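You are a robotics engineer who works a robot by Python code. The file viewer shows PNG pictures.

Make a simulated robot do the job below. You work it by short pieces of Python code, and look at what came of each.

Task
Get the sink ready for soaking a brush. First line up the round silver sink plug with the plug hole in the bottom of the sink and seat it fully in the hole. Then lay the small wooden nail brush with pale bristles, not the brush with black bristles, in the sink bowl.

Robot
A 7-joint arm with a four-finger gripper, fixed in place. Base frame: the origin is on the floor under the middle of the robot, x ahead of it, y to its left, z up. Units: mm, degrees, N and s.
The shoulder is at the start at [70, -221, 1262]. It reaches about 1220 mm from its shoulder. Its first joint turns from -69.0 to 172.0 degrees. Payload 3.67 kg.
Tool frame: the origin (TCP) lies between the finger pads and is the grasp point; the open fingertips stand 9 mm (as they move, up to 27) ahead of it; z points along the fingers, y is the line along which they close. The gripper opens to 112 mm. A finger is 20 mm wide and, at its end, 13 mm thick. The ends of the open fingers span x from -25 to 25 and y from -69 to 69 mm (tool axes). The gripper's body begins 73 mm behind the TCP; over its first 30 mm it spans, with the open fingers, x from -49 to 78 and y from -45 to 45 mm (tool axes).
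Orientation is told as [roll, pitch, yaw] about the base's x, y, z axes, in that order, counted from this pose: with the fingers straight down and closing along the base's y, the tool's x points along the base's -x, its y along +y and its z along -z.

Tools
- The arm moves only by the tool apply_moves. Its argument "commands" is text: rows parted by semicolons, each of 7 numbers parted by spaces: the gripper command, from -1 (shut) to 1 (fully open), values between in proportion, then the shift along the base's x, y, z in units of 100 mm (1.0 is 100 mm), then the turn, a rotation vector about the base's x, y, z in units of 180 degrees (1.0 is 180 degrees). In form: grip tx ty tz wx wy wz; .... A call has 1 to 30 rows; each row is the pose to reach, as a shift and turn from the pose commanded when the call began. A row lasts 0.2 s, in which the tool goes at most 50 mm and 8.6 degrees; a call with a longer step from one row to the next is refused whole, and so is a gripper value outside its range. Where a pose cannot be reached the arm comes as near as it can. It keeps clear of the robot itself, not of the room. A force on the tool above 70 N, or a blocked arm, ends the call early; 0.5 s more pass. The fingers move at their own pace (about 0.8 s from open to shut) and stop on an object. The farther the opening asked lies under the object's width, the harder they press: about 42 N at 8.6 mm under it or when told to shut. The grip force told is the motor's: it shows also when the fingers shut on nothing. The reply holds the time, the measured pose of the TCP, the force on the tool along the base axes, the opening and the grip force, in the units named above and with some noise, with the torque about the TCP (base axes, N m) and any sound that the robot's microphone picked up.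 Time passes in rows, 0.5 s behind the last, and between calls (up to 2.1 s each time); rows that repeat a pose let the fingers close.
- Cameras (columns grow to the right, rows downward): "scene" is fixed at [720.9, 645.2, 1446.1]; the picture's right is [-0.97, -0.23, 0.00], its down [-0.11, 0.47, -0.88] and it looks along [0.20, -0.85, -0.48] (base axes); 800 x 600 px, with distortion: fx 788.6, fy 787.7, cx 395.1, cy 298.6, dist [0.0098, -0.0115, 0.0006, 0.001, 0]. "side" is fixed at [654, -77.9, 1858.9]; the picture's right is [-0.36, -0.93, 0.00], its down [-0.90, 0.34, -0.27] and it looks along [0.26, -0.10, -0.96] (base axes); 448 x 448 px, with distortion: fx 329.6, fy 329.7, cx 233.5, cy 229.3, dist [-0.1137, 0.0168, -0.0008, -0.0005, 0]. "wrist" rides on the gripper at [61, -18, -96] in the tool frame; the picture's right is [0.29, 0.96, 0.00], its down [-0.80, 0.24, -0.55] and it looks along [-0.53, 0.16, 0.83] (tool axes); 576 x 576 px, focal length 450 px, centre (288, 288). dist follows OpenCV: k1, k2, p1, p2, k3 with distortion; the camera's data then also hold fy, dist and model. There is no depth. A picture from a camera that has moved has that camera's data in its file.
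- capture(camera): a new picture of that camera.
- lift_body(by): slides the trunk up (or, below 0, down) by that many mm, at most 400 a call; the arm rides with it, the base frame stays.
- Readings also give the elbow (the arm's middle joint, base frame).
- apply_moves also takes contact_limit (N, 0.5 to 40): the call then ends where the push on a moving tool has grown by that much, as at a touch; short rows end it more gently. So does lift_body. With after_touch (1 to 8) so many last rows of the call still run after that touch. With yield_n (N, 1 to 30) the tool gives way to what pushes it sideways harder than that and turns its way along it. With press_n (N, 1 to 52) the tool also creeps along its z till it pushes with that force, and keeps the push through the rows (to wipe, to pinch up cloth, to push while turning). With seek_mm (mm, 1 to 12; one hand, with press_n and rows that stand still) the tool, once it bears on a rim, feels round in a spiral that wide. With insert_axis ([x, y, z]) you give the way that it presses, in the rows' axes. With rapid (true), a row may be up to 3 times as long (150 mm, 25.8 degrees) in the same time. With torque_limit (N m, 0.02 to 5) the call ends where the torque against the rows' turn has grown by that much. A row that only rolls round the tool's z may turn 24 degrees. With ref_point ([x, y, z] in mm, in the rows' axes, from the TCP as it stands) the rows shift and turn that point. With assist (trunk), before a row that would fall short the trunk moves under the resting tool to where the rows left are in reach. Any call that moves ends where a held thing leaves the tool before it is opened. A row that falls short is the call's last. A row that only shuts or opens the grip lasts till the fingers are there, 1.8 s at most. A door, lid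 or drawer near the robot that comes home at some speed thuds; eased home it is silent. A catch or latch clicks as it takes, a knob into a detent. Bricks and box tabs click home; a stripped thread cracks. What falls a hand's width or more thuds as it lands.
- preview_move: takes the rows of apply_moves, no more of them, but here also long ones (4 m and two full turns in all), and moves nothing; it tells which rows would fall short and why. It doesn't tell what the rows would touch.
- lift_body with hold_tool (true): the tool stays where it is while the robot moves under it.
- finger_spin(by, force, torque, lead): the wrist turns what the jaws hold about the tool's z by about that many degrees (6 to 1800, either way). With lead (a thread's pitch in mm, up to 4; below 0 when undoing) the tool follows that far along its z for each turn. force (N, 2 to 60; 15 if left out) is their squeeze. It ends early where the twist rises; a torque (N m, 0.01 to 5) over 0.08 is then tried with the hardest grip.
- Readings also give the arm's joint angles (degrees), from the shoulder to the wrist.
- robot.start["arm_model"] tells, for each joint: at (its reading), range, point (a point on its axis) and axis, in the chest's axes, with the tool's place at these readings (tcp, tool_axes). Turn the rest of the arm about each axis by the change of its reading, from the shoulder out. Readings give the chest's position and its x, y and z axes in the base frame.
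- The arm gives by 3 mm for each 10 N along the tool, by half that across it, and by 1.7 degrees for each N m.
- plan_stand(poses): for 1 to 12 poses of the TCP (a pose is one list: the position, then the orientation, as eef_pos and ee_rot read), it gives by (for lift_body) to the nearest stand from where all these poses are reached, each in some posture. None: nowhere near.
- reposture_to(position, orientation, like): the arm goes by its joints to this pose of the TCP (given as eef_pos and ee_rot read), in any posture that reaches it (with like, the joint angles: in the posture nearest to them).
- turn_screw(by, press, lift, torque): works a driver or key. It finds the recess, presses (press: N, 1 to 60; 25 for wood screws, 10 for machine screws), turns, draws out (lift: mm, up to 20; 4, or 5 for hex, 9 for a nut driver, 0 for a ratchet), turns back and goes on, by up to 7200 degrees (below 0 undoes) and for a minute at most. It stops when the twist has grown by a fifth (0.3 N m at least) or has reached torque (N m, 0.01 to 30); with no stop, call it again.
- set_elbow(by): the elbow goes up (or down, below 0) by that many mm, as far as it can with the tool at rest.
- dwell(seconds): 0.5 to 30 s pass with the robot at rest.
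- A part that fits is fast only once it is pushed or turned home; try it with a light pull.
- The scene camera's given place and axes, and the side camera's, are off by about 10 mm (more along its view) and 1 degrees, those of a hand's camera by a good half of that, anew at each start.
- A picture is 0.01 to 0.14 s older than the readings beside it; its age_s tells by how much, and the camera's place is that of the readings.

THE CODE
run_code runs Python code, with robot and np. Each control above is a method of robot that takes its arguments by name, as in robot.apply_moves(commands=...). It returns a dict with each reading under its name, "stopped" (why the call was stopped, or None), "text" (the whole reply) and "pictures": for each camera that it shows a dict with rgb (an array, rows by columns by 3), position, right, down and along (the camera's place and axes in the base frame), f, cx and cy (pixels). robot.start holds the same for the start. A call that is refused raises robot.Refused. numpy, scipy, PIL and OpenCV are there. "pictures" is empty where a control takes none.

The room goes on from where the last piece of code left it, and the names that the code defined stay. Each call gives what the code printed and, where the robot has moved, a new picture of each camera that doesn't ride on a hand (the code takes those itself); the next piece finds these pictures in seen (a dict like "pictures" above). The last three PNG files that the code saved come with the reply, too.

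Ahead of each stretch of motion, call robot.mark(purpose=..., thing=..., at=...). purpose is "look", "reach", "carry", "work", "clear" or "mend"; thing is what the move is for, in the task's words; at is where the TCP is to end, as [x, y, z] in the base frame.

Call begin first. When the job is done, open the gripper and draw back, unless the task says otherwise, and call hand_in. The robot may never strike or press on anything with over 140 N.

Request:
begin()

```text
The code runs in /workdir/runs/start0.
clock: 0.0
eef_pos: [605.2, -415.9, 1223.3]
ee_rot: [0.0, -0.1, 0.0]
ft_force: [0.1, 0.7, 0.8]
ft_torque: [0.0, 0.0, -0.01]
opening: 112.0
grip_force: 0.0
joint angles: [159.8, -2.5, -25.6, 115.3, 14.5, -48.3, -33.3]
elbow: [282.1, -215.0, 1737.2]
trunk travel left (down, up): [-710.0, 130.0]
chest position: [0.3, 0.0, 1260.6]
chest axes: [[1.0, -0.0002, -0.0001], [0.0002, 1.0, 0.0003], [0.0001, -0.0003, 1.0]]
at 0 s; pictures: scene, side
```

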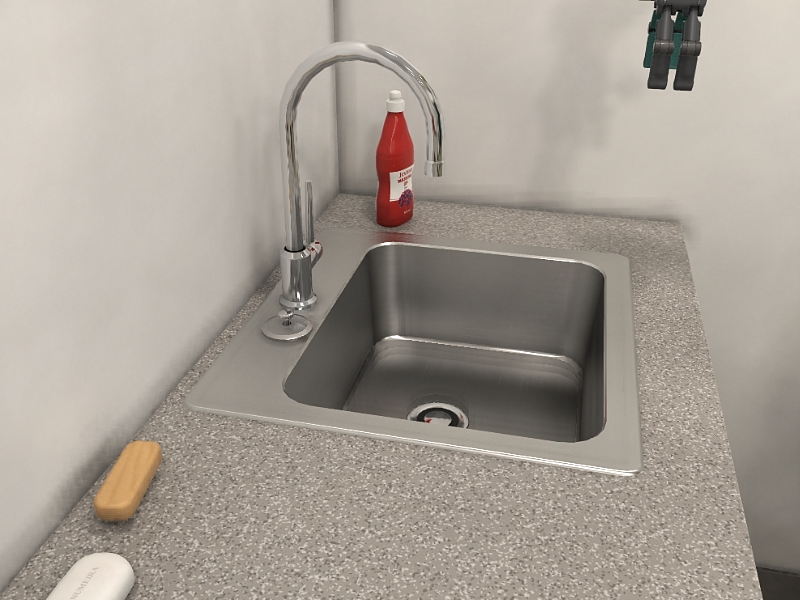

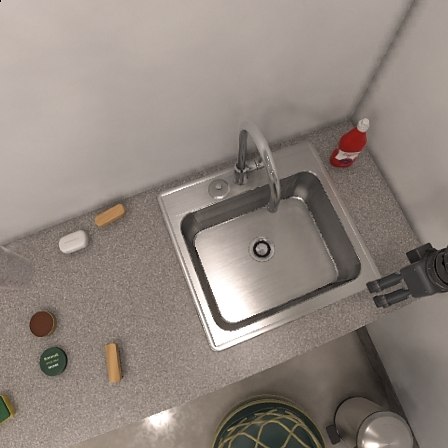

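```python
from PIL import Image
import cv2
S=robot.start
print(S.keys())
for k,v in S['pictures'].items():
    print(k,{a:b for a,b in v.items() if a!='rgb'})
print(S['arm_model'])
def crop(p,box,sc,name):
    im=Image.fromarray(p['rgb'] if isinstance(p,dict) else p).crop(box)
    im=im.resize((int(im.width*sc),int(im.height*sc)),Image.BICUBIC); im.save(name)
crop(S['pictures']['side'],(0,100,448,448),3,'side.png')
crop(S['pictures']['scene'],(220,220,380,380),6,'sc.png')
w=robot.capture(camera='wrist')
print(w['text'])
Image.fromarray(w['pictures']['wrist']['rgb']).save('w.png')
```

```text
dict_keys(['stopped', 'text', 'clock', 'eef_pos', 'ee_rot', 'ft_force', 'ft_torque', 'opening', 'grip_force', 'joint angles', 'elbow', 'trunk travel left (down, up)', 'chest position', 'chest axes', 'pictures', 'arm_model'])
scene {'position': array([ 720.9,  645.2, 1446.1]), 'right': array([-0.9731, -0.2304,  0.    ]), 'down': array([-0.1102,  0.4654, -0.8782]), 'along': array([ 0.2024, -0.8546, -0.4782]), 'f': 788.6, 'cx': 395.1, 'cy': 298.6, 'fy': 787.7, 'dist': array([ 0.0098, -0.0115,  0.0006,  0.001 ,  0.    ]), 'model': 'radial', 'age_s': 0.064}
wrist {'position': array([ 544.4, -434.8, 1320.4]), 'right': array([-2.880e-01,  9.576e-01,  8.000e-04]), 'down': array([0.7976, 0.2395, 0.5537]), 'along': array([ 0.5301,  0.1601, -0.8328]), 'f': 449.5, 'cx': 288.0, 'cy': 288.0, 'age_s': 0.031}
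side {'position': array([ 654. ,  -77.9, 1858.9]), 'right': array([-0.3566, -0.9342,  0.    ]), 'down': array([-0.8987,  0.3431, -0.2732]), 'along': array([ 0.2552, -0.0974, -0.962 ]), 'f': 329.6, 'cx': 233.5, 'cy': 229.3, 'fy': 329.7, 'dist': array([-0.1137,  0.0168, -0.0008, -0.0005,  0.    ]), 'model': 'radial', 'age_s': 0.07}
{'at': [159.84, -2.54, -25.62, 115.31, 14.47, -48.26, -33.27], 'range': [[-66.0, 170.0], [-23.0, 147.0], [-147.0, 147.0], [2.0, 144.0], [-164.0, 164.0], [-115.0, 115.0], [-172.0, 172.0]], 'point': [[69.8, -135.7, 0.1], [69.8, -221.0, 0.2], [123.5, -214.1, 146.5], [280.0, -213.7, 477.2], [400.5, -281.9, 401.4], [604.2, -415.6, 184.2], [604.3, -415.6, 129.2]], 'axis': [[0.0, -1.0, 0.0003], [0.9388, -0.0001, -0.3445], [0.3442, 0.0446, 0.9378], [0.3922, 0.9007, -0.1868], [0.6241, -0.4097, -0.6654], [-0.5486, -0.8361, 0.0002], [0.0003, -0.0004, -1.0]], 'slides': [False, False, False, False, False, False, False], 'tcp': [604.3, -415.7, -37.3], 'tool_axes': [[-1.0, 0.0001, -0.0003], [0.0001, 1.0, -0.0004], [0.0003, -0.0004, -1.0]]}
taken
at 0 s; pictures: side.png, sc.png, w.png
```

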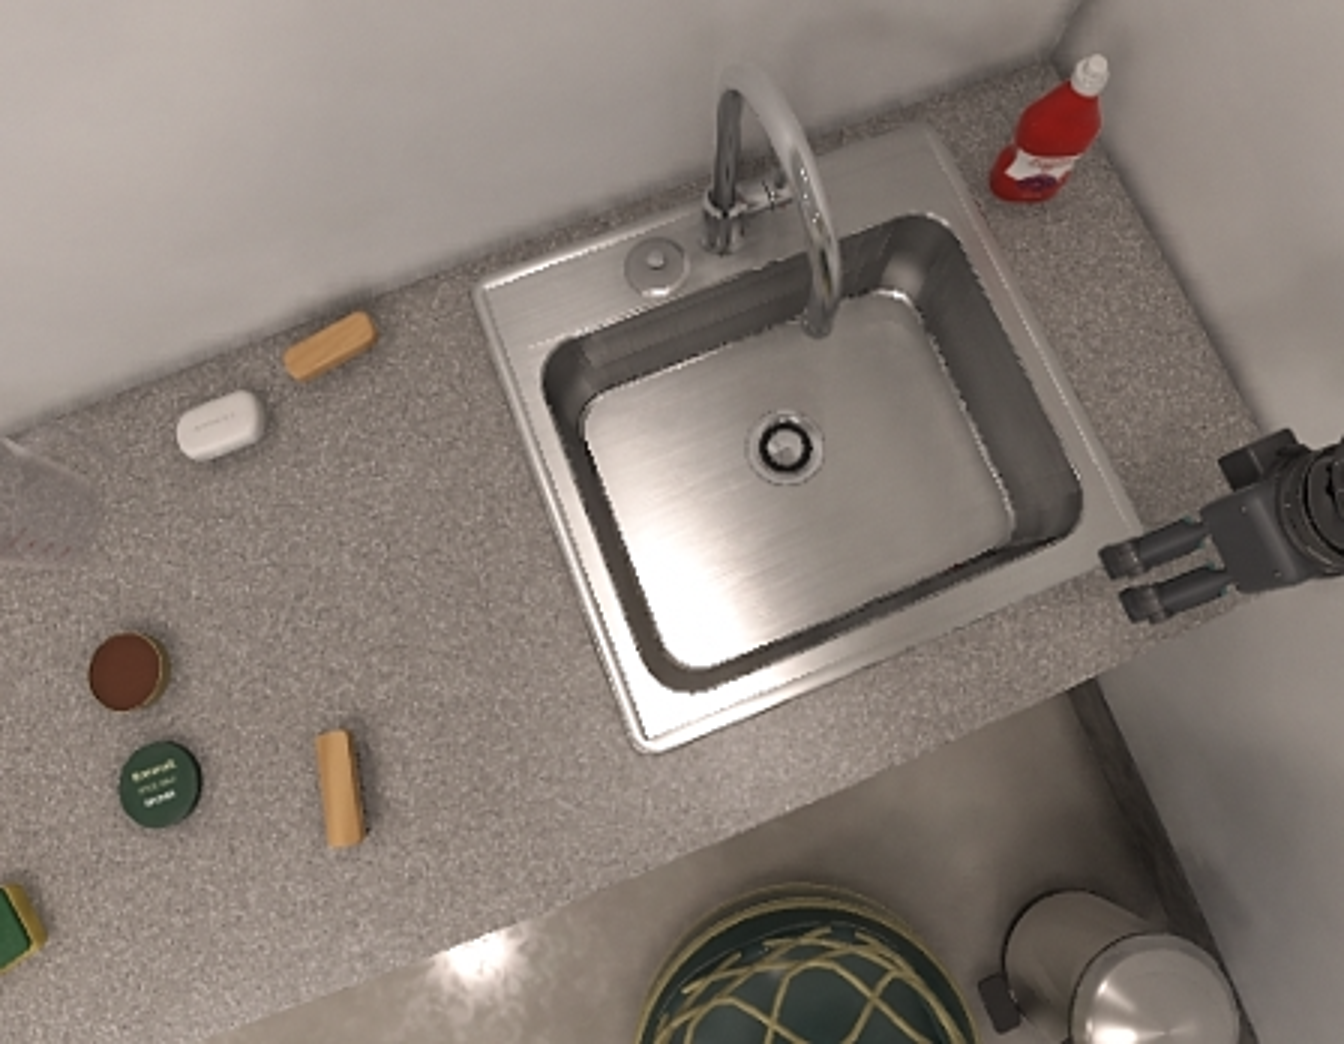

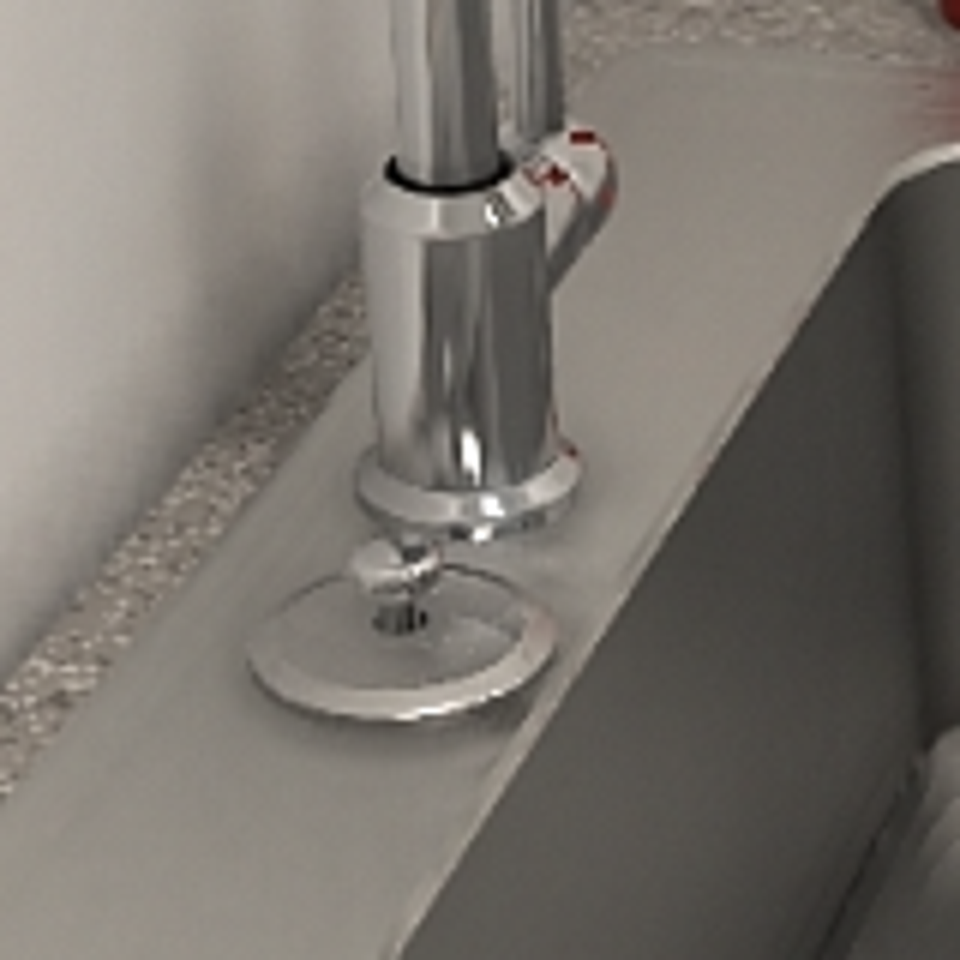

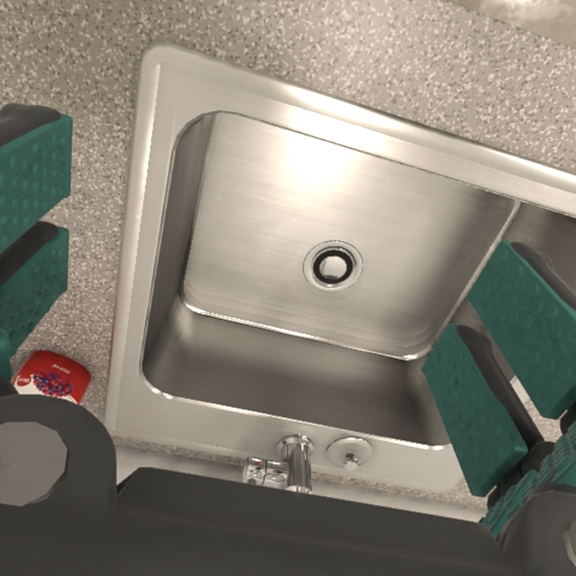

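```python
def ray(p,u,v):
    K=np.array([[p['f'],0,p['cx']],[0,p.get('fy',p['f']),p['cy']],[0,0,1]])
    d=np.array(p.get('dist',np.zeros(5)),float)
    x,y=cv2.undistortPoints(np.array([[[u,v]]],float),K,d)[0,0]
    r=np.array(p['right'])*x+np.array(p['down'])*y+np.array(p['along'])
    return np.array(p['position'],float),r/np.linalg.norm(r)
def proj(p,X):
    K=np.array([[p['f'],0,p['cx']],[0,p.get('fy',p['f']),p['cy']],[0,0,1]])
    d=np.array(p.get('dist',np.zeros(5)),float)
    R=np.array([p['right'],p['down'],p['along']])
    Xc=(np.atleast_2d(X)-p['position'])@R.T
    return cv2.projectPoints(Xc.reshape(-1,1,3),np.zeros(3),np.zeros(3),K,d)[0].reshape(-1,2)
def tri(*obs):
    A=np.zeros((3,3));b=np.zeros(3);rs=[]
    for p,u,v in obs:
        o,r=ray(p,u,v);M=np.eye(3)-np.outer(r,r);A+=M;b+=M@o;rs.append((o,M))
    X=np.linalg.solve(A,b)
    return X.round(1),[round(float(np.linalg.norm(M@(X-o))),1) for o,M in rs]
def onz(p,u,v,z):
    o,r=ray(p,u,v);return (o+r*(z-o[2])/r[2]).round(1)
sc=S['pictures']['scene'];sd=S['pictures']['side'];w0=w['pictures']['wrist']
print('knob',tri((sc,286,314.5),(sd,218.3,186),(w0,351,462)))
print('knob',tri((sc,286,314.5),(sd,218.3,186)))
print('disc',tri((sc,286.5,326.5),(sd,218.5,188.5),(w0,349.5,452)))
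print('drain',tri((sc,437,417),(sd,261.5,248.5),(w0,333,265.5)))
print('spout tip',tri((sc,434,175),(sd,272.5,210)))
print('brush',tri((sc,128,476),(sd,110,215)))
print('bottle top',tri((sc,395,93),(sd,364,122)))
crop(w0,(220,400,400,520),6,'a.png')
crop(w0,(280,220,390,320),8,'b.png')
crop(sc,(60,420,200,550),7,'c.png')
```

```text
knob (array([1053.9, -183.9,  931.3]), [12.3, 10.5, 6.5])
knob (array([1049.5, -175.1,  943.3]), [9.3, 9.3])
disc (array([1054. , -183.6,  913.8]), [12.3, 11.2, 6.3])
drain (array([ 861. , -264.9,  741. ]), [15.2, 12.2, 7.1])
spout tip (array([ 874.5, -256.7, 1116.6]), [11.6, 11.6])
brush (array([1076.9,  157.7,  953. ]), [11.6, 11.6])
bottle top (array([1003.7, -574. , 1133. ]), [6.4, 6.4])
at 0 s; pictures: a.png, b.png, c.png
```

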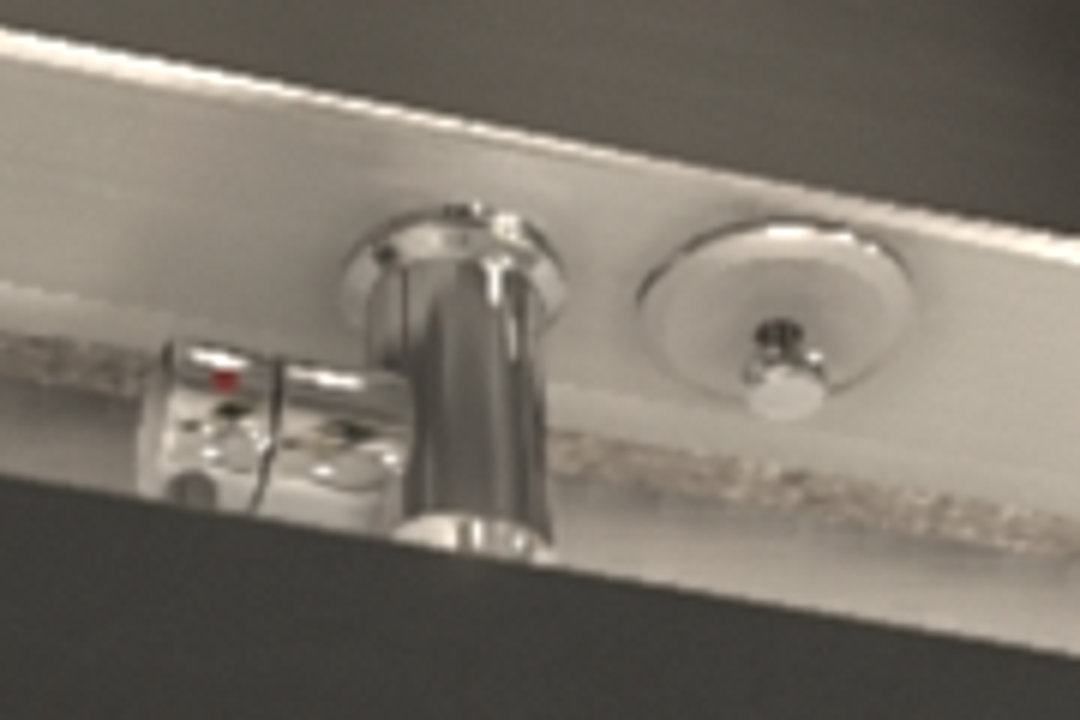

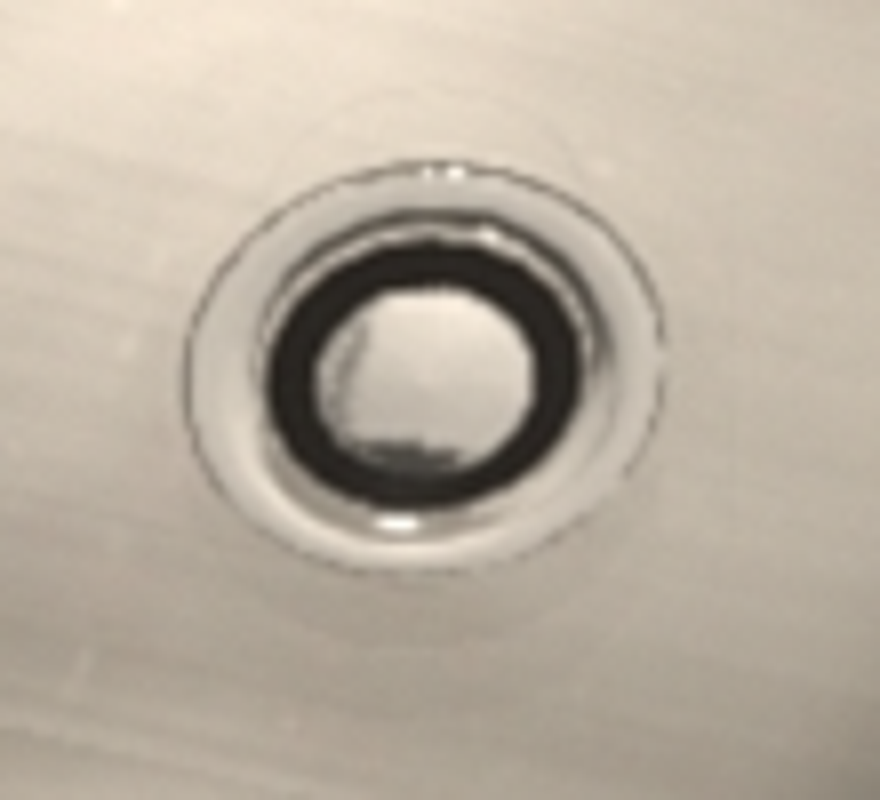

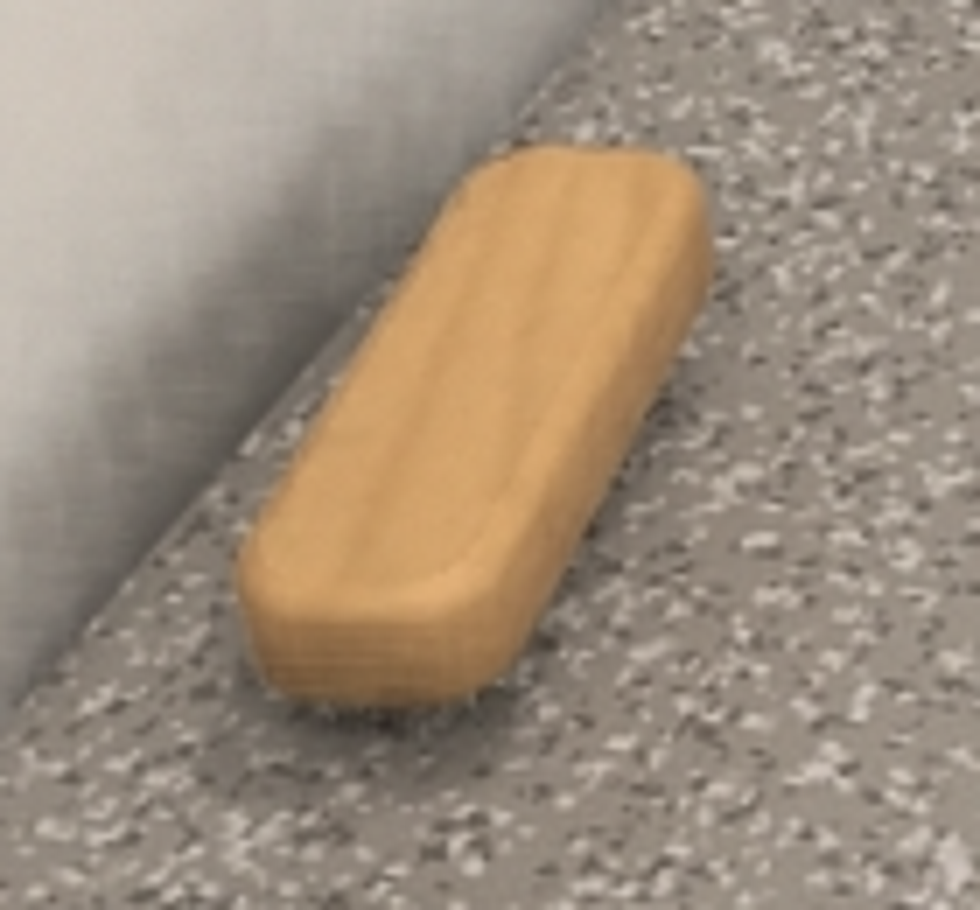

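```python
def avg(cam,n=8):
    ps=[robot.capture(camera=cam)['pictures'][cam] for _ in range(n)]
    p=dict(ps[-1]);p['rgb']=np.mean([q['rgb'].astype(float) for q in ps],0).round().astype(np.uint8)
    for k in ('position','right','down','along'): p[k]=np.mean([q[k] for q in ps],0)
    return p
sc=avg('scene');sd=avg('side');w0=avg('wrist')
print(w0['position'],w0['right'],w0['down'],w0['along'])
a=Image.fromarray(sd['rgb']).crop((350,225,448,325)).resize((784,800),Image.BICUBIC)
b=Image.fromarray(sc['rgb']).crop((620,0,720,100)).resize((800,800),Image.BICUBIC)
im=Image.new('RGB',(1584,800));im.paste(a,(0,0));im.paste(b,(784,0));im.save('a.png')
a=Image.fromarray(sd['rgb']).crop((80,185,140,245)).resize((720,720),Image.BICUBIC)
b=Image.fromarray(sd['rgb']).crop((85,333,145,393)).resize((720,720),Image.BICUBIC)
im=Image.new('RGB',(1440,720));im.paste(a,(0,0));im.paste(b,(720,0));im.save('b.png')
crop(w0,(0,0,576,576),2,'c.png')
```

```text
[ 544.4 -434.8 1320.4] [-2.880e-01  9.576e-01  8.000e-04] [0.7976 0.2395 0.5537] [ 0.5301  0.1601 -0.8328]
at 0 s; pictures: a.png, b.png, c.png
```

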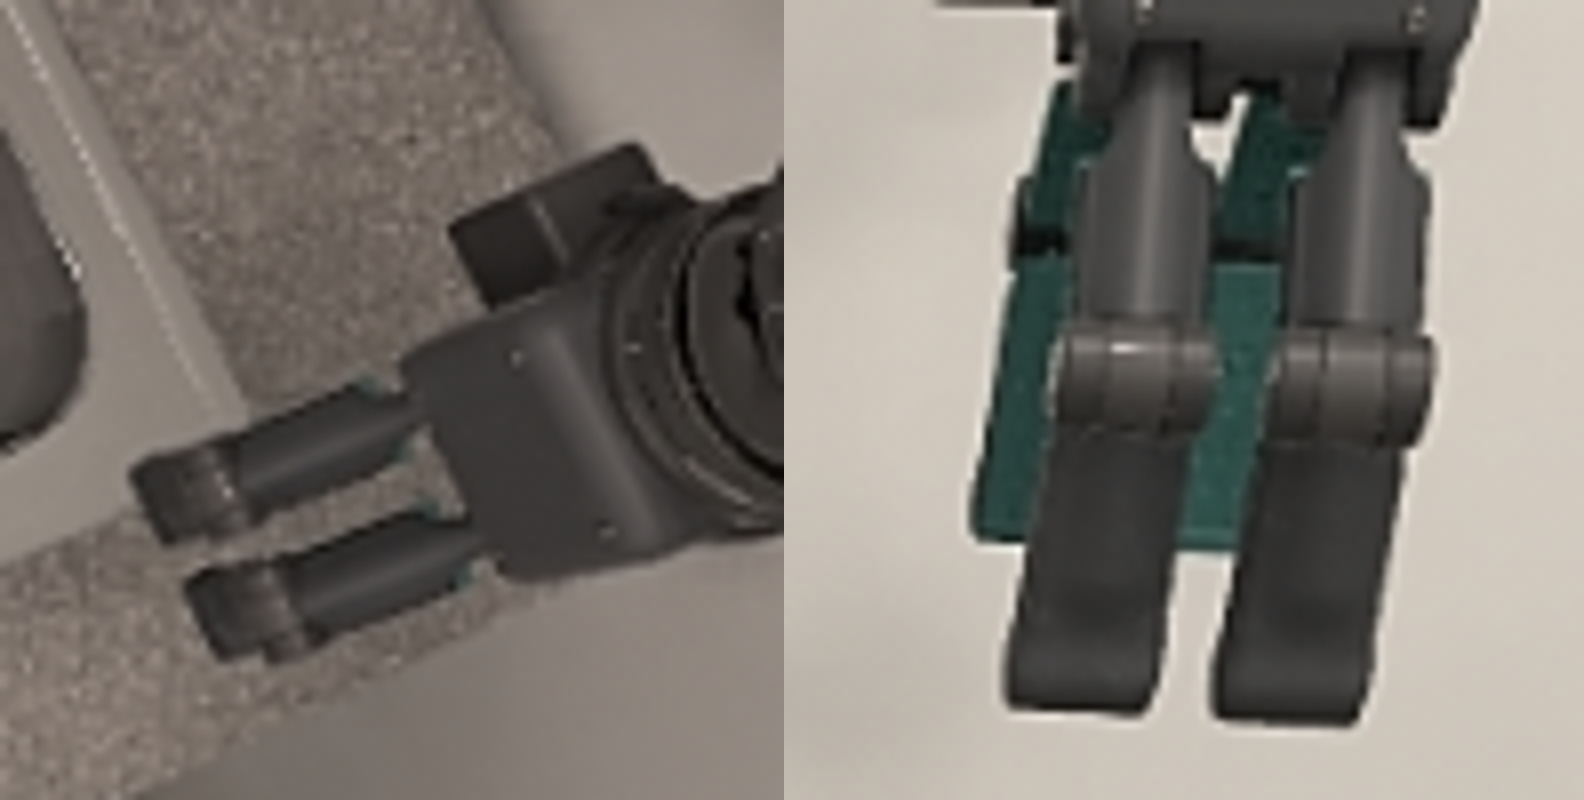

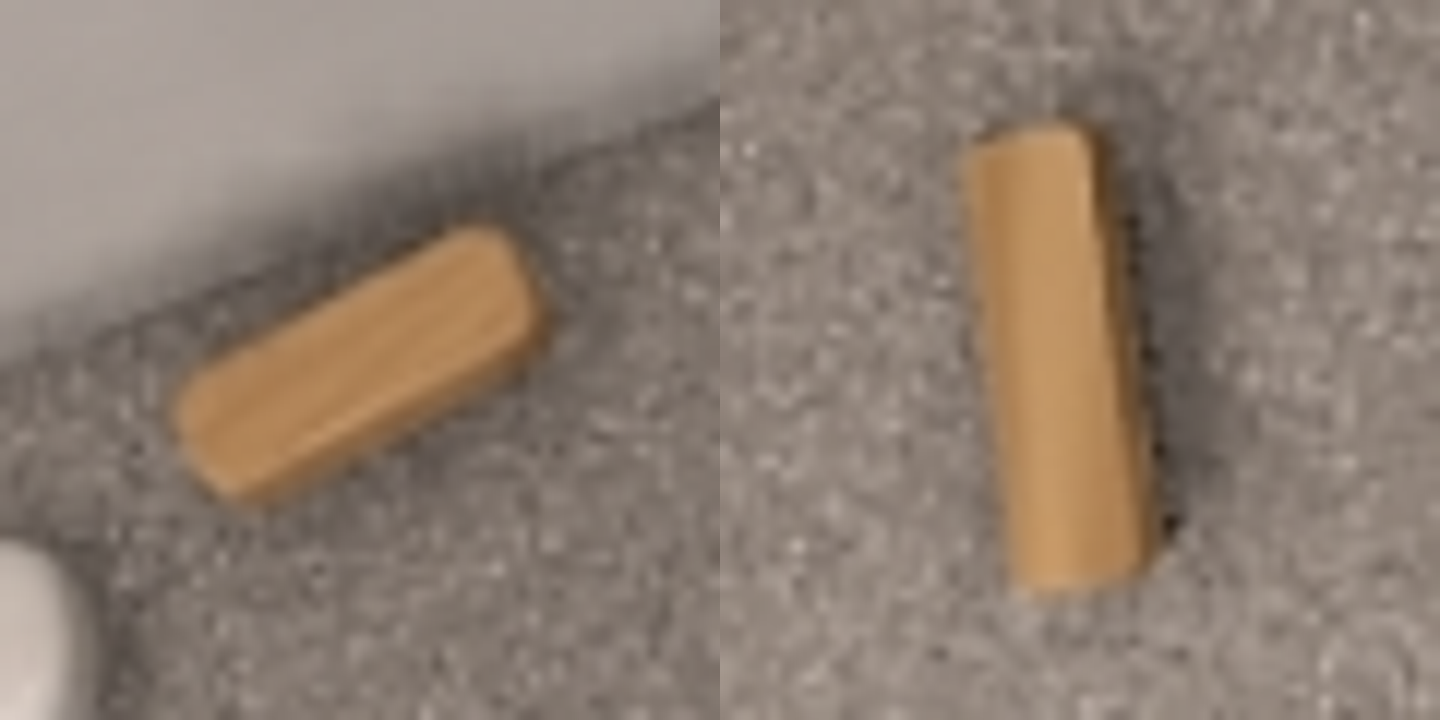

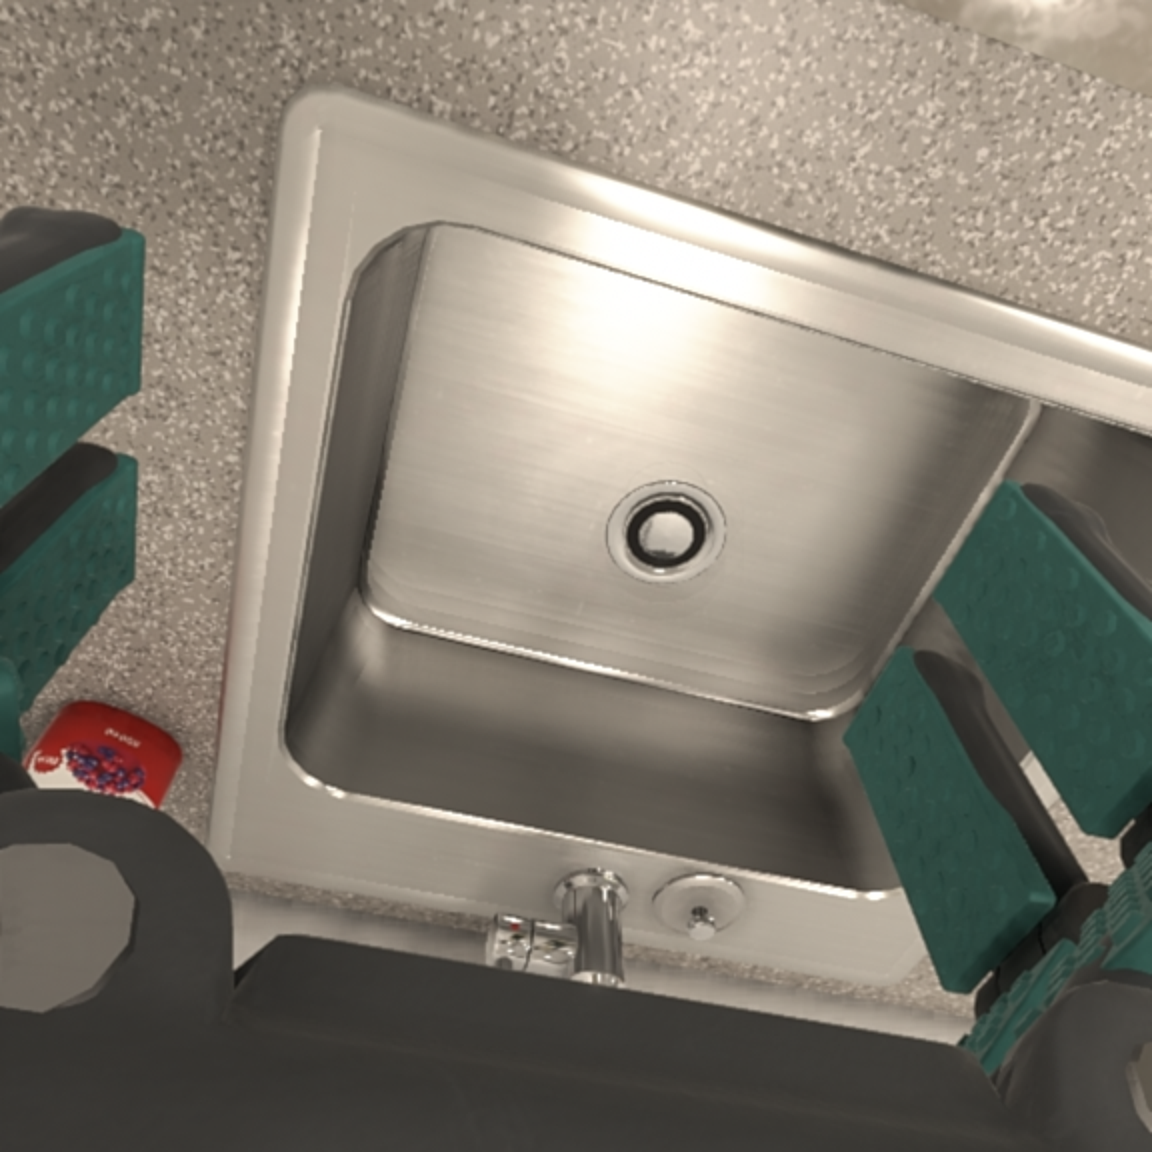

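```python
from scipy.spatial.transform import Rotation as Rot
from scipy.optimize import least_squares
R0=np.diag([-1.,1,-1])
def Rtool(e): return Rot.from_euler('xyz',e,degrees=True).as_matrix()@R0
P0=np.array(S['eef_pos']);Rt0=Rtool(S['ee_rot'])
tips=np.array([[25,-56,9],[5,-56,9],[-5,-56,9],[-25,-56,9],[25,56,9],[5,56,9],[-5,56,9],[-25,56,9]],float)
tuv=np.array([[143,233],[140,390],[136,459],[133,578],[1005,482],[933,595],[898,648],[843,738]])/2-0.25
print(np.c_[proj(w0,P0+tips@Rt0.T),tuv].round(1))
t2=np.array([[25,62,9],[5,62,9],[-5,62,9],[-25,62,9],[-25,-56,9]],float)
print(proj(sc,P0+t2@Rt0.T)); print(proj(sd,P0+t2@Rt0.T))
print(Rt0.T@(w0['position']-P0), [ (Rt0.T@w0[k]).round(4) for k in ('right','down','along')])
crop(sc,(170,180,700,500),3,'a.png')
crop(sd,(140,110,400,370),5,'b.png')
crop(sc,(250,20,470,320),4,'c.png')
```

```text
[[ 84.5 114.8  71.2 116.2]
 [ 80.6 195.2  69.8 194.8]
 [ 78.9 230.   67.8 229.2]
 [ 75.9 290.9  66.2 288.8]
 [518.9 241.8 502.2 240.8]
 [480.2 300.8 466.2 297.2]
 [463.1 326.9 448.8 323.8]
 [432.7 373.3 421.2 368.8]]
[[705.12843384  91.40766452]
 [687.39339643  90.43891208]
 [678.58463645  89.95798416]
 [661.08354704  89.00280823]
 [656.00519978  67.8142651 ]]
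[[378.18362305 304.49807821]
 [373.83869794 295.00695156]
 [371.67029507 290.29178604]
 [367.34374511 280.92576864]
 [416.52455772 259.50242369]]
[ 60.63043601 -18.9        -97.20596807] [array([ 0.288 ,  0.9576, -0.0013]), array([-0.7986,  0.2395, -0.5523]), array([-0.5286,  0.1601,  0.8337])]
at 0 s; pictures: a.png, b.png, c.png
```

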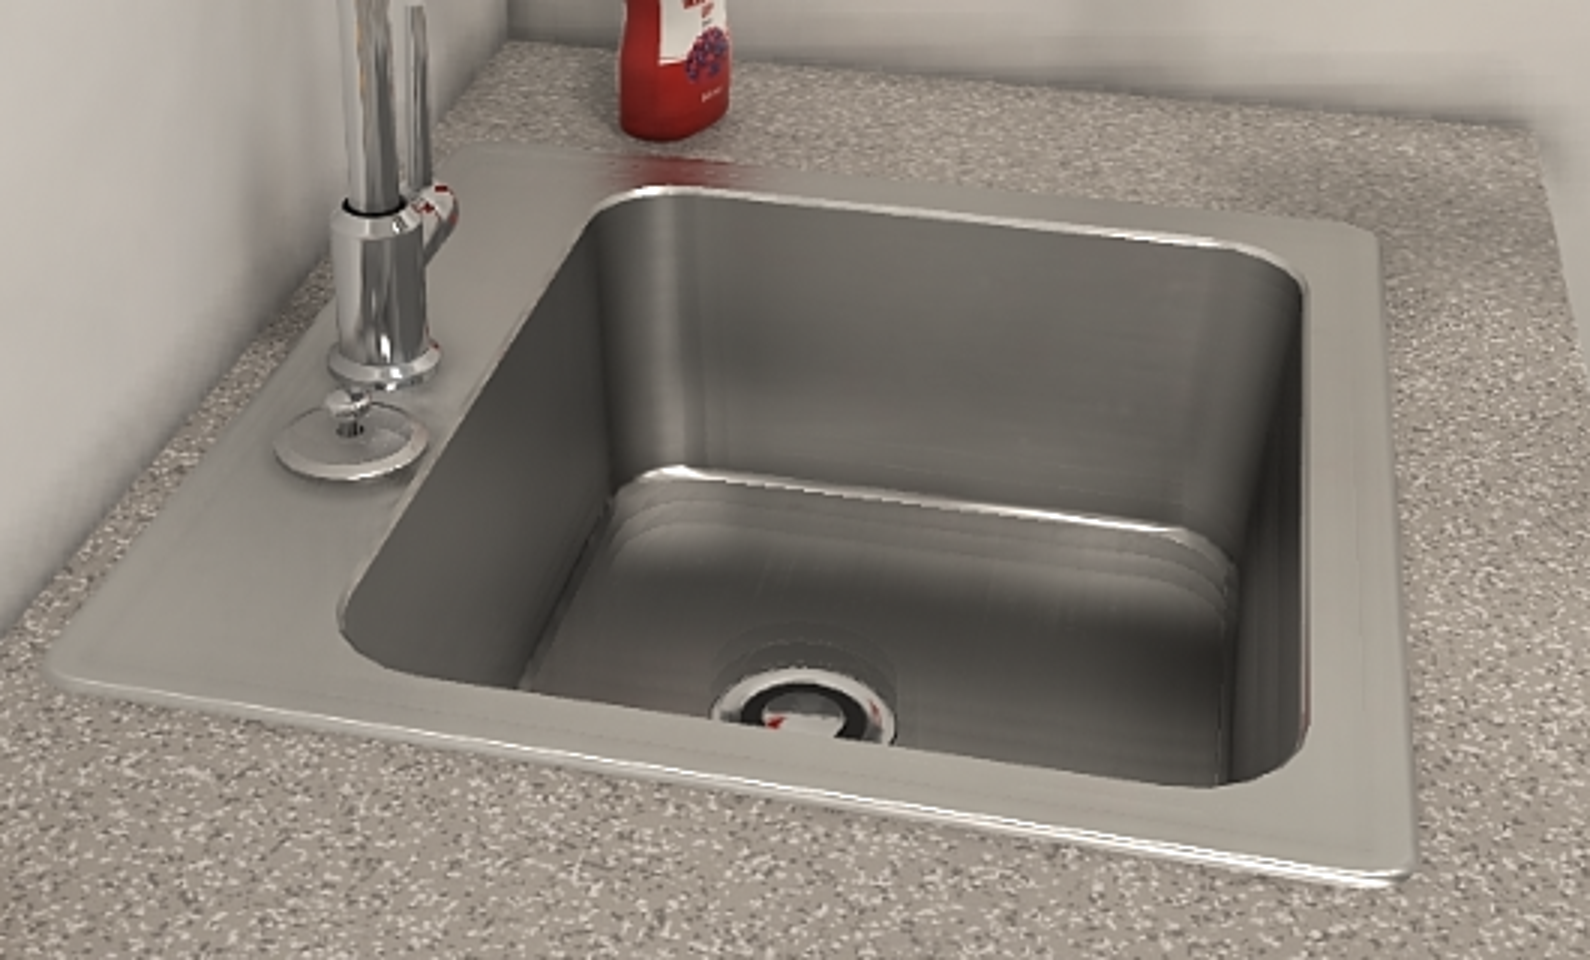

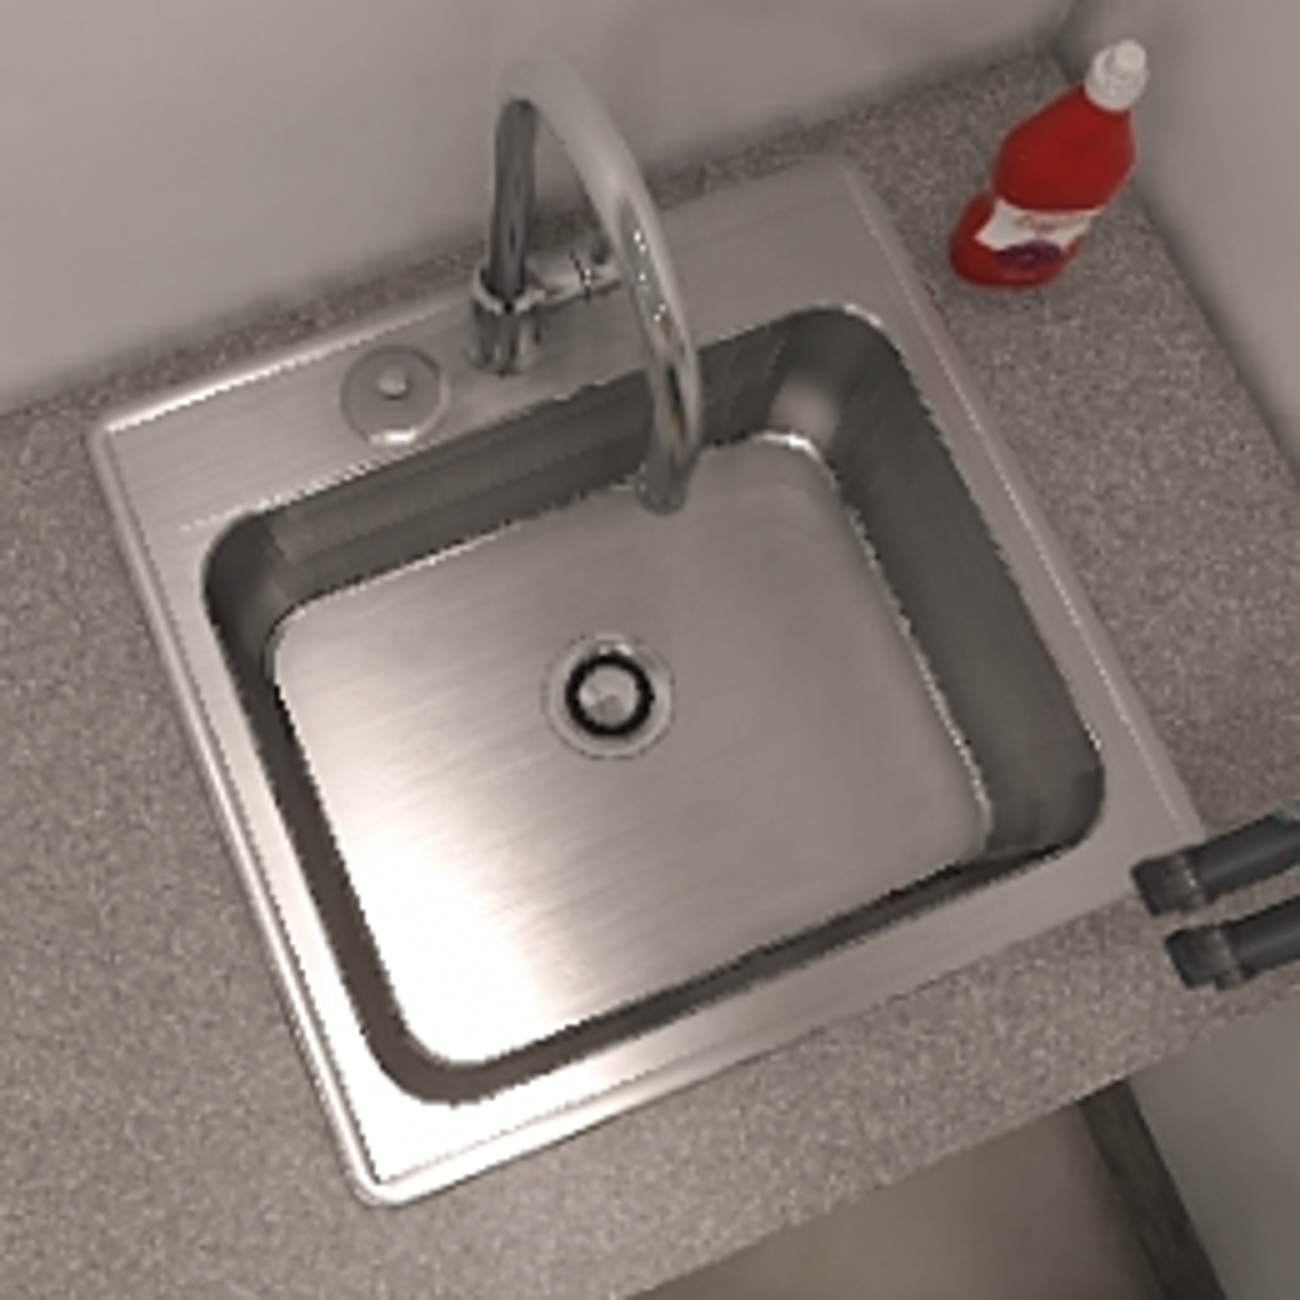

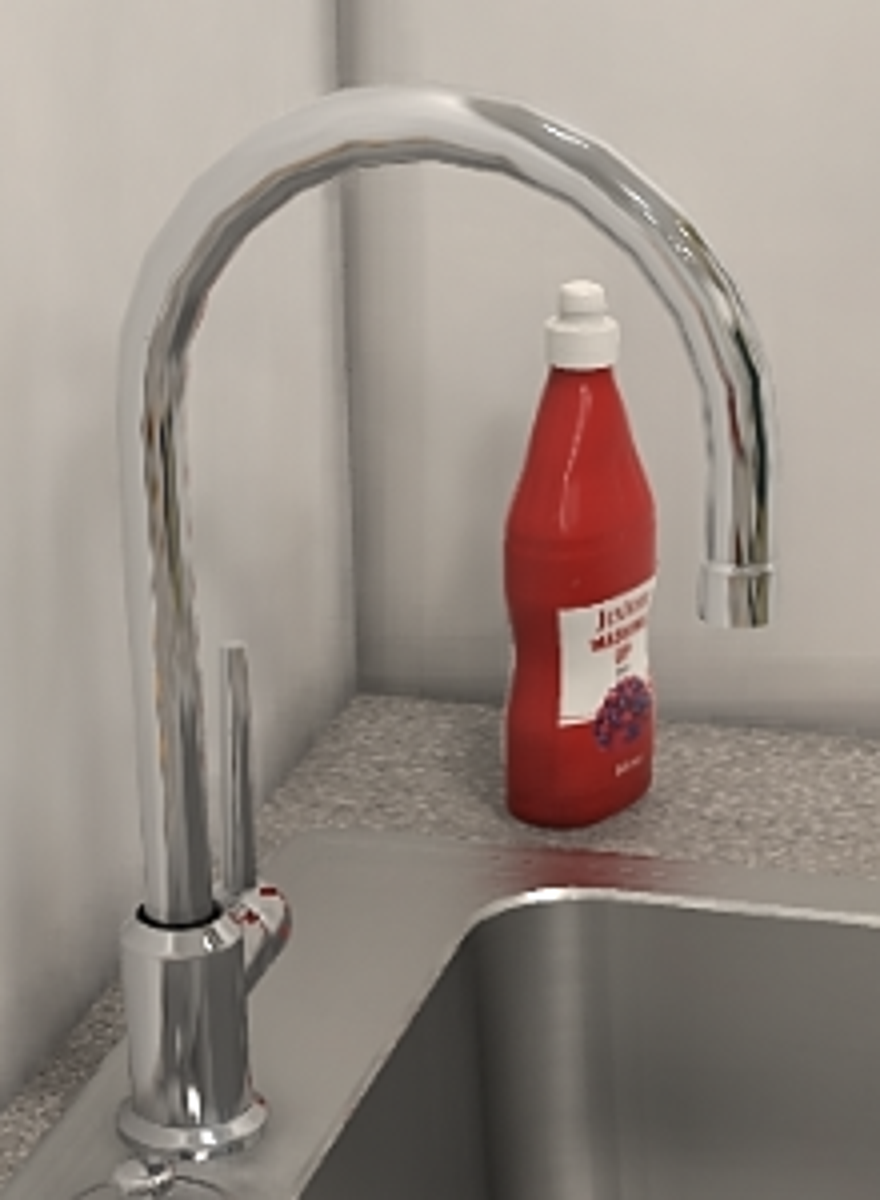

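```python
def c_sc3(u,v): return (170+u/3-.5,180+v/3-.5)
def c_sd5(u,v): return (140+u/5-.5,110+v/5-.5)
def c_w2(u,v): return (u/2-.5,v/2-.5)
def corr(p,d):
    q=dict(p);R=np.array([p['right'],p['down'],p['along']]).T
    U,_,Vt=np.linalg.svd(R);R=U@Vt
    q['position']=np.array(p['position'])+R@d[:3]
    R2=R@Rot.from_rotvec(np.radians(d[3:6])).as_matrix()
    q['right'],q['down'],q['along']=R2.T
    return q
cams={'sc':sc,'sd':sd,'w0':w0}
pts={'knob':{'sc':(285.7,312.2),'sd':(217.9,185.3),'w0':(350.3,464.8)},
'disc':{'sc':(286.5,326.5),'sd':(218.5,188.7),'w0':(349,451.5)},
'drain':{'sc':(437.2,421.2),'sd':(261.3,248.7),'w0':(332.6,265.4)},
'bottle':{'sc':(395,91),'sd':(364.9,120.5)},
'corner':{'sc':(338.8,192.8),'sd':(349.1,118.9)},
'spout':{'sc':(433,174),'sd':(271.5,207.1)},
'tapbase':{'sc':(297.8,299.5),'w0':(295.3,447.8),'sd':(240.5,177.5)}}
lines={'xb':(0,0,[('sc',c_sc3(570,250)),('sc',c_sc3(360,580)),('sd',c_sd5(300,495)),('sd',c_sd5(760,322)),('w0',c_w2(400,806)),('w0',c_w2(800,884))],1010),
'xf':(0,0,[('sc',c_sc3(1306,320)),('sc',c_sc3(1310,700)),('sd',c_sd5(560,1073)),('sd',c_sd5(1020,876)),('w0',c_w2(500,234)),('w0',c_w2(1100,421))],650),
'yr':(1,0,[('sc',c_sc3(750,197)),('sc',c_sc3(1180,243)),('sd',c_sd5(925,400)),('sd',c_sd5(1080,715)),('w0',c_w2(342,330)),('w0',c_w2(288,690))],-480),
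'yl':(1,0,[('sc',c_sc3(450,681)),('sc',c_sc3(1150,783)),('sd',c_sd5(225,660)),('sd',c_sd5(360,1020))],-40),
'xc':(0,1,[('sc',(686,240)),('sc',(757,570)),('sd',c_sd5(660,1295)),('sd',c_sd5(1120,1082)),('w0',c_w2(885,0)),('w0',c_w2(1150,100))],500),
'xw':(0,1,[('sc',c_sc3(0,640)),('sc',c_sc3(330,255)),('sd',c_sd5(0,420)),('sd',c_sd5(1000,62)),('sc',(60,522.5)),('sd',(80,215.5))],1130)}
known=[('w0',P0+Rt0@t,uv-.25,2.0) for t,uv in zip(tips,tuv)]
for x,a,b in zip((-25,-5,5,25),((647.7,88.3),(666.2,88.7),(673.2,89.3),(692.2,90)),((365.4,283.9),(370.1,292.6),(372.4,297),(377.3,307.3))):
    known.append(('sc',P0+Rt0@np.array([x,66,8]),np.array(a),2)); known.append(('sd',P0+Rt0@np.array([x,68,7]),np.array(b),2))
def BA(verbose=True):
    pn=list(pts);ln=list(lines)
    x0=np.r_[np.zeros(18),0,905,900,[lines[l][3] for l in ln],np.concatenate([tri(*[(cams[c],*uv) for c,uv in pts[n].items()])[0] for n in pn])]
    def unpack(x):
        C={k:corr(p,x[0:6] if k.startswith('sc') else x[6:12] if k.startswith('sd') else x[12:18]) for k,p in cams.items()}
        return C
    def res(x):
        C=unpack(x);r=[]
        r+=list(x[0:12]/np.tile([8,8,14,.8,.8,.8],2));r+=list(x[12:18]/np.array([4,4,6,.5,.5,.5]))
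        yaw=np.radians(x[18]);r.append(x[18]/3);r.append((x[19]-x[20]-2)/2)
        for i,l in enumerate(ln):
            ax,zi,obs,_=lines[l];n=np.array([np.cos(yaw),np.sin(yaw)]) if ax==0 else np.array([-np.sin(yaw),np.cos(yaw)])
            for c,uv in obs:
                o,d=ray(C[c],*uv);X=o+d*(x[19+zi]-o[2])/d[2]
                r.append((n@(X[:2]-[860,-260])+(860,-260)[ax]-x[21+i])/2.5)
        k=21+len(ln)
        for i,n in enumerate(pn):
            for c,uv in pts[n].items(): r+=list((proj(C[c],x[k+3*i:k+3*i+3])[0]-uv)/(0.6 if c.startswith('sd') else 1))
        for c,X,uv,s in known: r+=list((proj(C[c],X)[0]-uv)/s)
        return np.array(r)
    s=least_squares(res,x0,loss='soft_l1',x_scale='jac');x=s.x
    cov=np.linalg.inv(s.jac.T@s.jac);e=np.sqrt(np.diag(cov))
    k=21+len(ln);P={n:x[k+3*i:k+3*i+3] for i,n in enumerate(pn)}
    if verbose:
        print('rms',np.sqrt(np.mean(s.fun**2)).round(2),'max',np.abs(s.fun).max().round(2));print(x[:18].reshape(3,6).round(2));print('yaw,zrim,zc',x[18:21].round(1),e[18:21].round(1),dict(zip(ln,x[21:k].round(1))))
        for i,n in enumerate(pn):
            if not n.startswith('_'): print(n,P[n].round(1),e[k+3*i:k+3*i+3].round(1))
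    return x,unpack(x),P
X,C,P=BA()
```

```text
rms 0.42 max 1.36
[[10.22 10.88 -2.01  0.39  0.31 -0.33]
 [ 1.25 -0.62  9.94  0.47  0.28  0.88]
 [ 2.99  0.51 -1.73 -0.08  0.24  0.24]]
yaw,zrim,zc [ -0.  912.4 910.9] [0.3 3.8 4.2] {'xb': np.float64(1010.2), 'xf': np.float64(640.9), 'yr': np.float64(-492.6), 'yl': np.float64(-35.6), 'xc': np.float64(513.4), 'xw': np.float64(1128.4)}
knob [1047.9 -187.6  938. ] [5.2 3.8 4.1]
disc [1047.3 -187.3  916.7] [5.2 3.9 4.3]
drain [ 855.9 -264.6  741.2] [3.9 3.6 5.7]
bottle [ 996.5 -583.  1135.5] [4.9 4.6 3.3]
corner [1128.2 -691.4  911.7] [7.  7.  5.7]
spout [ 873.6 -264.7 1114.9] [3.3 2.9 2.6]
tapbase [1058.9 -263.9  916.4] [5.3 3.6 4.4]
at 0 s; pictures: none, as the robot has not moved
```

```python
from scipy.interpolate import CubicSpline, PchipInterpolator
cmd={'p':np.array([604.6,-415.8,1223.3]),'R':Rot.identity(),'g':1.0}
def E(r,p,y): return Rot.from_euler('xyz',[r,p,y],degrees=True)
def gof(mm): return mm/56-1
def plan(wps,R=None,g=None,vmax=42,wmax=7,gspan=(0,1),rspan=(0,1),nmin=2):
    W=np.vstack([cmd['p']]+[np.array(w,float) for w in wps]);d=np.r_[0,np.cumsum(np.maximum(np.linalg.norm(np.diff(W,axis=0),axis=1),1e-3))]
    f=PchipInterpolator(d/d[-1],W);D=f(np.linspace(0,1,400));L=np.r_[0,np.cumsum(np.linalg.norm(np.diff(D,axis=0),axis=1)+1e-9)]
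    R=cmd['R'] if R is None else R;g=cmd['g'] if g is None else g
    rv=(R*cmd['R'].inv()).as_rotvec(degrees=True)
    for n in range(nmin,31):
        t=(np.arange(n)+.5)/n;v=np.minimum(1,np.minimum(t,1-t)/.25+.08);s=np.cumsum(v)/v.sum()
        Pp=np.c_[[np.interp(s*L[-1],L,D[:,i]) for i in range(3)]].T
        sr=np.clip((s-rspan[0])/(rspan[1]-rspan[0]),0,1)
        if np.diff(np.r_[0,s]).max()*L[-1]<=vmax and np.diff(np.r_[0,sr]).max()*np.linalg.norm(rv)<=wmax: break
    sg=np.clip((s-gspan[0])/(gspan[1]-gspan[0]),0,1)
    rows=[[cmd['g']+(g-cmd['g'])*sg[i],*((Pp[i]-cmd['p'])/100),*(rv*sr[i]/180)] for i in range(n)]
    return '; '.join(' '.join('%.5f'%a for a in r) for r in rows),W[-1],R,g
def go(wps,R=None,g=None,opts={},**k):
    txt,p,R,g=plan(wps,R,g,**k)
    r=robot.apply_moves(commands=txt,**opts)
    cmd.update(p=p,R=R,g=g)
    if r['stopped'] or 'press_n' in opts: cmd['p']=np.array(r['eef_pos'])
    print(r['text']);return r
t=plan([(790,-165,1110),(980,-175,1020),(1048,-188,990),(1048,-188,952)])[0]
print(robot.preview_move(commands=t))
```

```text
{'stopped': None, 'text': 'every row is in reach', 'every row is in reach': '', 'pictures': {}}
at 0 s; pictures: scene, side
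```

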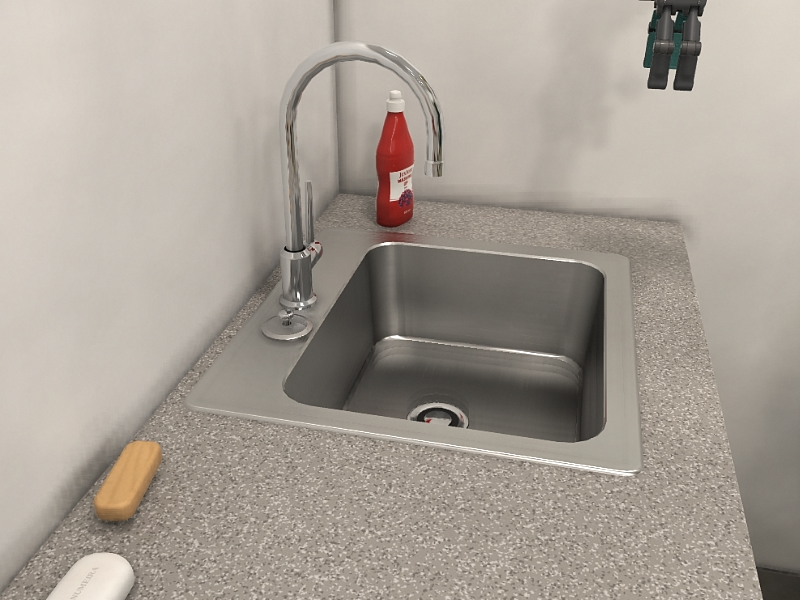

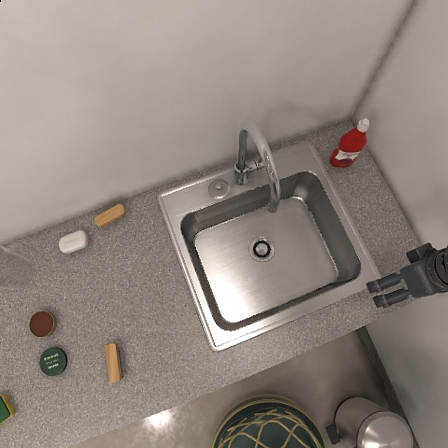

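```python
robot.mark(purpose='reach',thing='round silver sink plug',at=[1048,-188,952])
r1=go([(700,-260,1150),(800,-160,1080)])
w1=avg('wrist');sc1=avg('scene');sd1=avg('side')
crop(w1,(0,0,576,576),2,'a.png');crop(sd1,(140,110,400,448),4,'b.png');crop(sc1,(380,0,680,260),4,'c.png')
```

```text
clock: 2.8
eef_pos: [799.9, -162.0, 1080.1]
ee_rot: [0.0, 0.0, 0.0]
ft_force: [-0.4, 0.0, 0.3]
ft_torque: [0.03, -0.02, -0.04]
opening: 112.0
grip_force: 0.1
joint angles: [138.0, -12.5, -5.9, 94.4, 18.8, -45.5, -9.4]
elbow: [437.8, -112.1, 1617.6]
joints allow a turn about the tool's z of: [20.0, -220.0]
trunk travel left (down, up): [-710.0, 130.0]
chest position: [0.3, 0.0, 1260.9]
chest axes: [[1.0, 0.0, -0.0001], [0.0, 1.0, 0.0003], [0.0001, -0.0003, 1.0]]
at 3 s; pictures: scene, side, a.png, b.png, c.png
```

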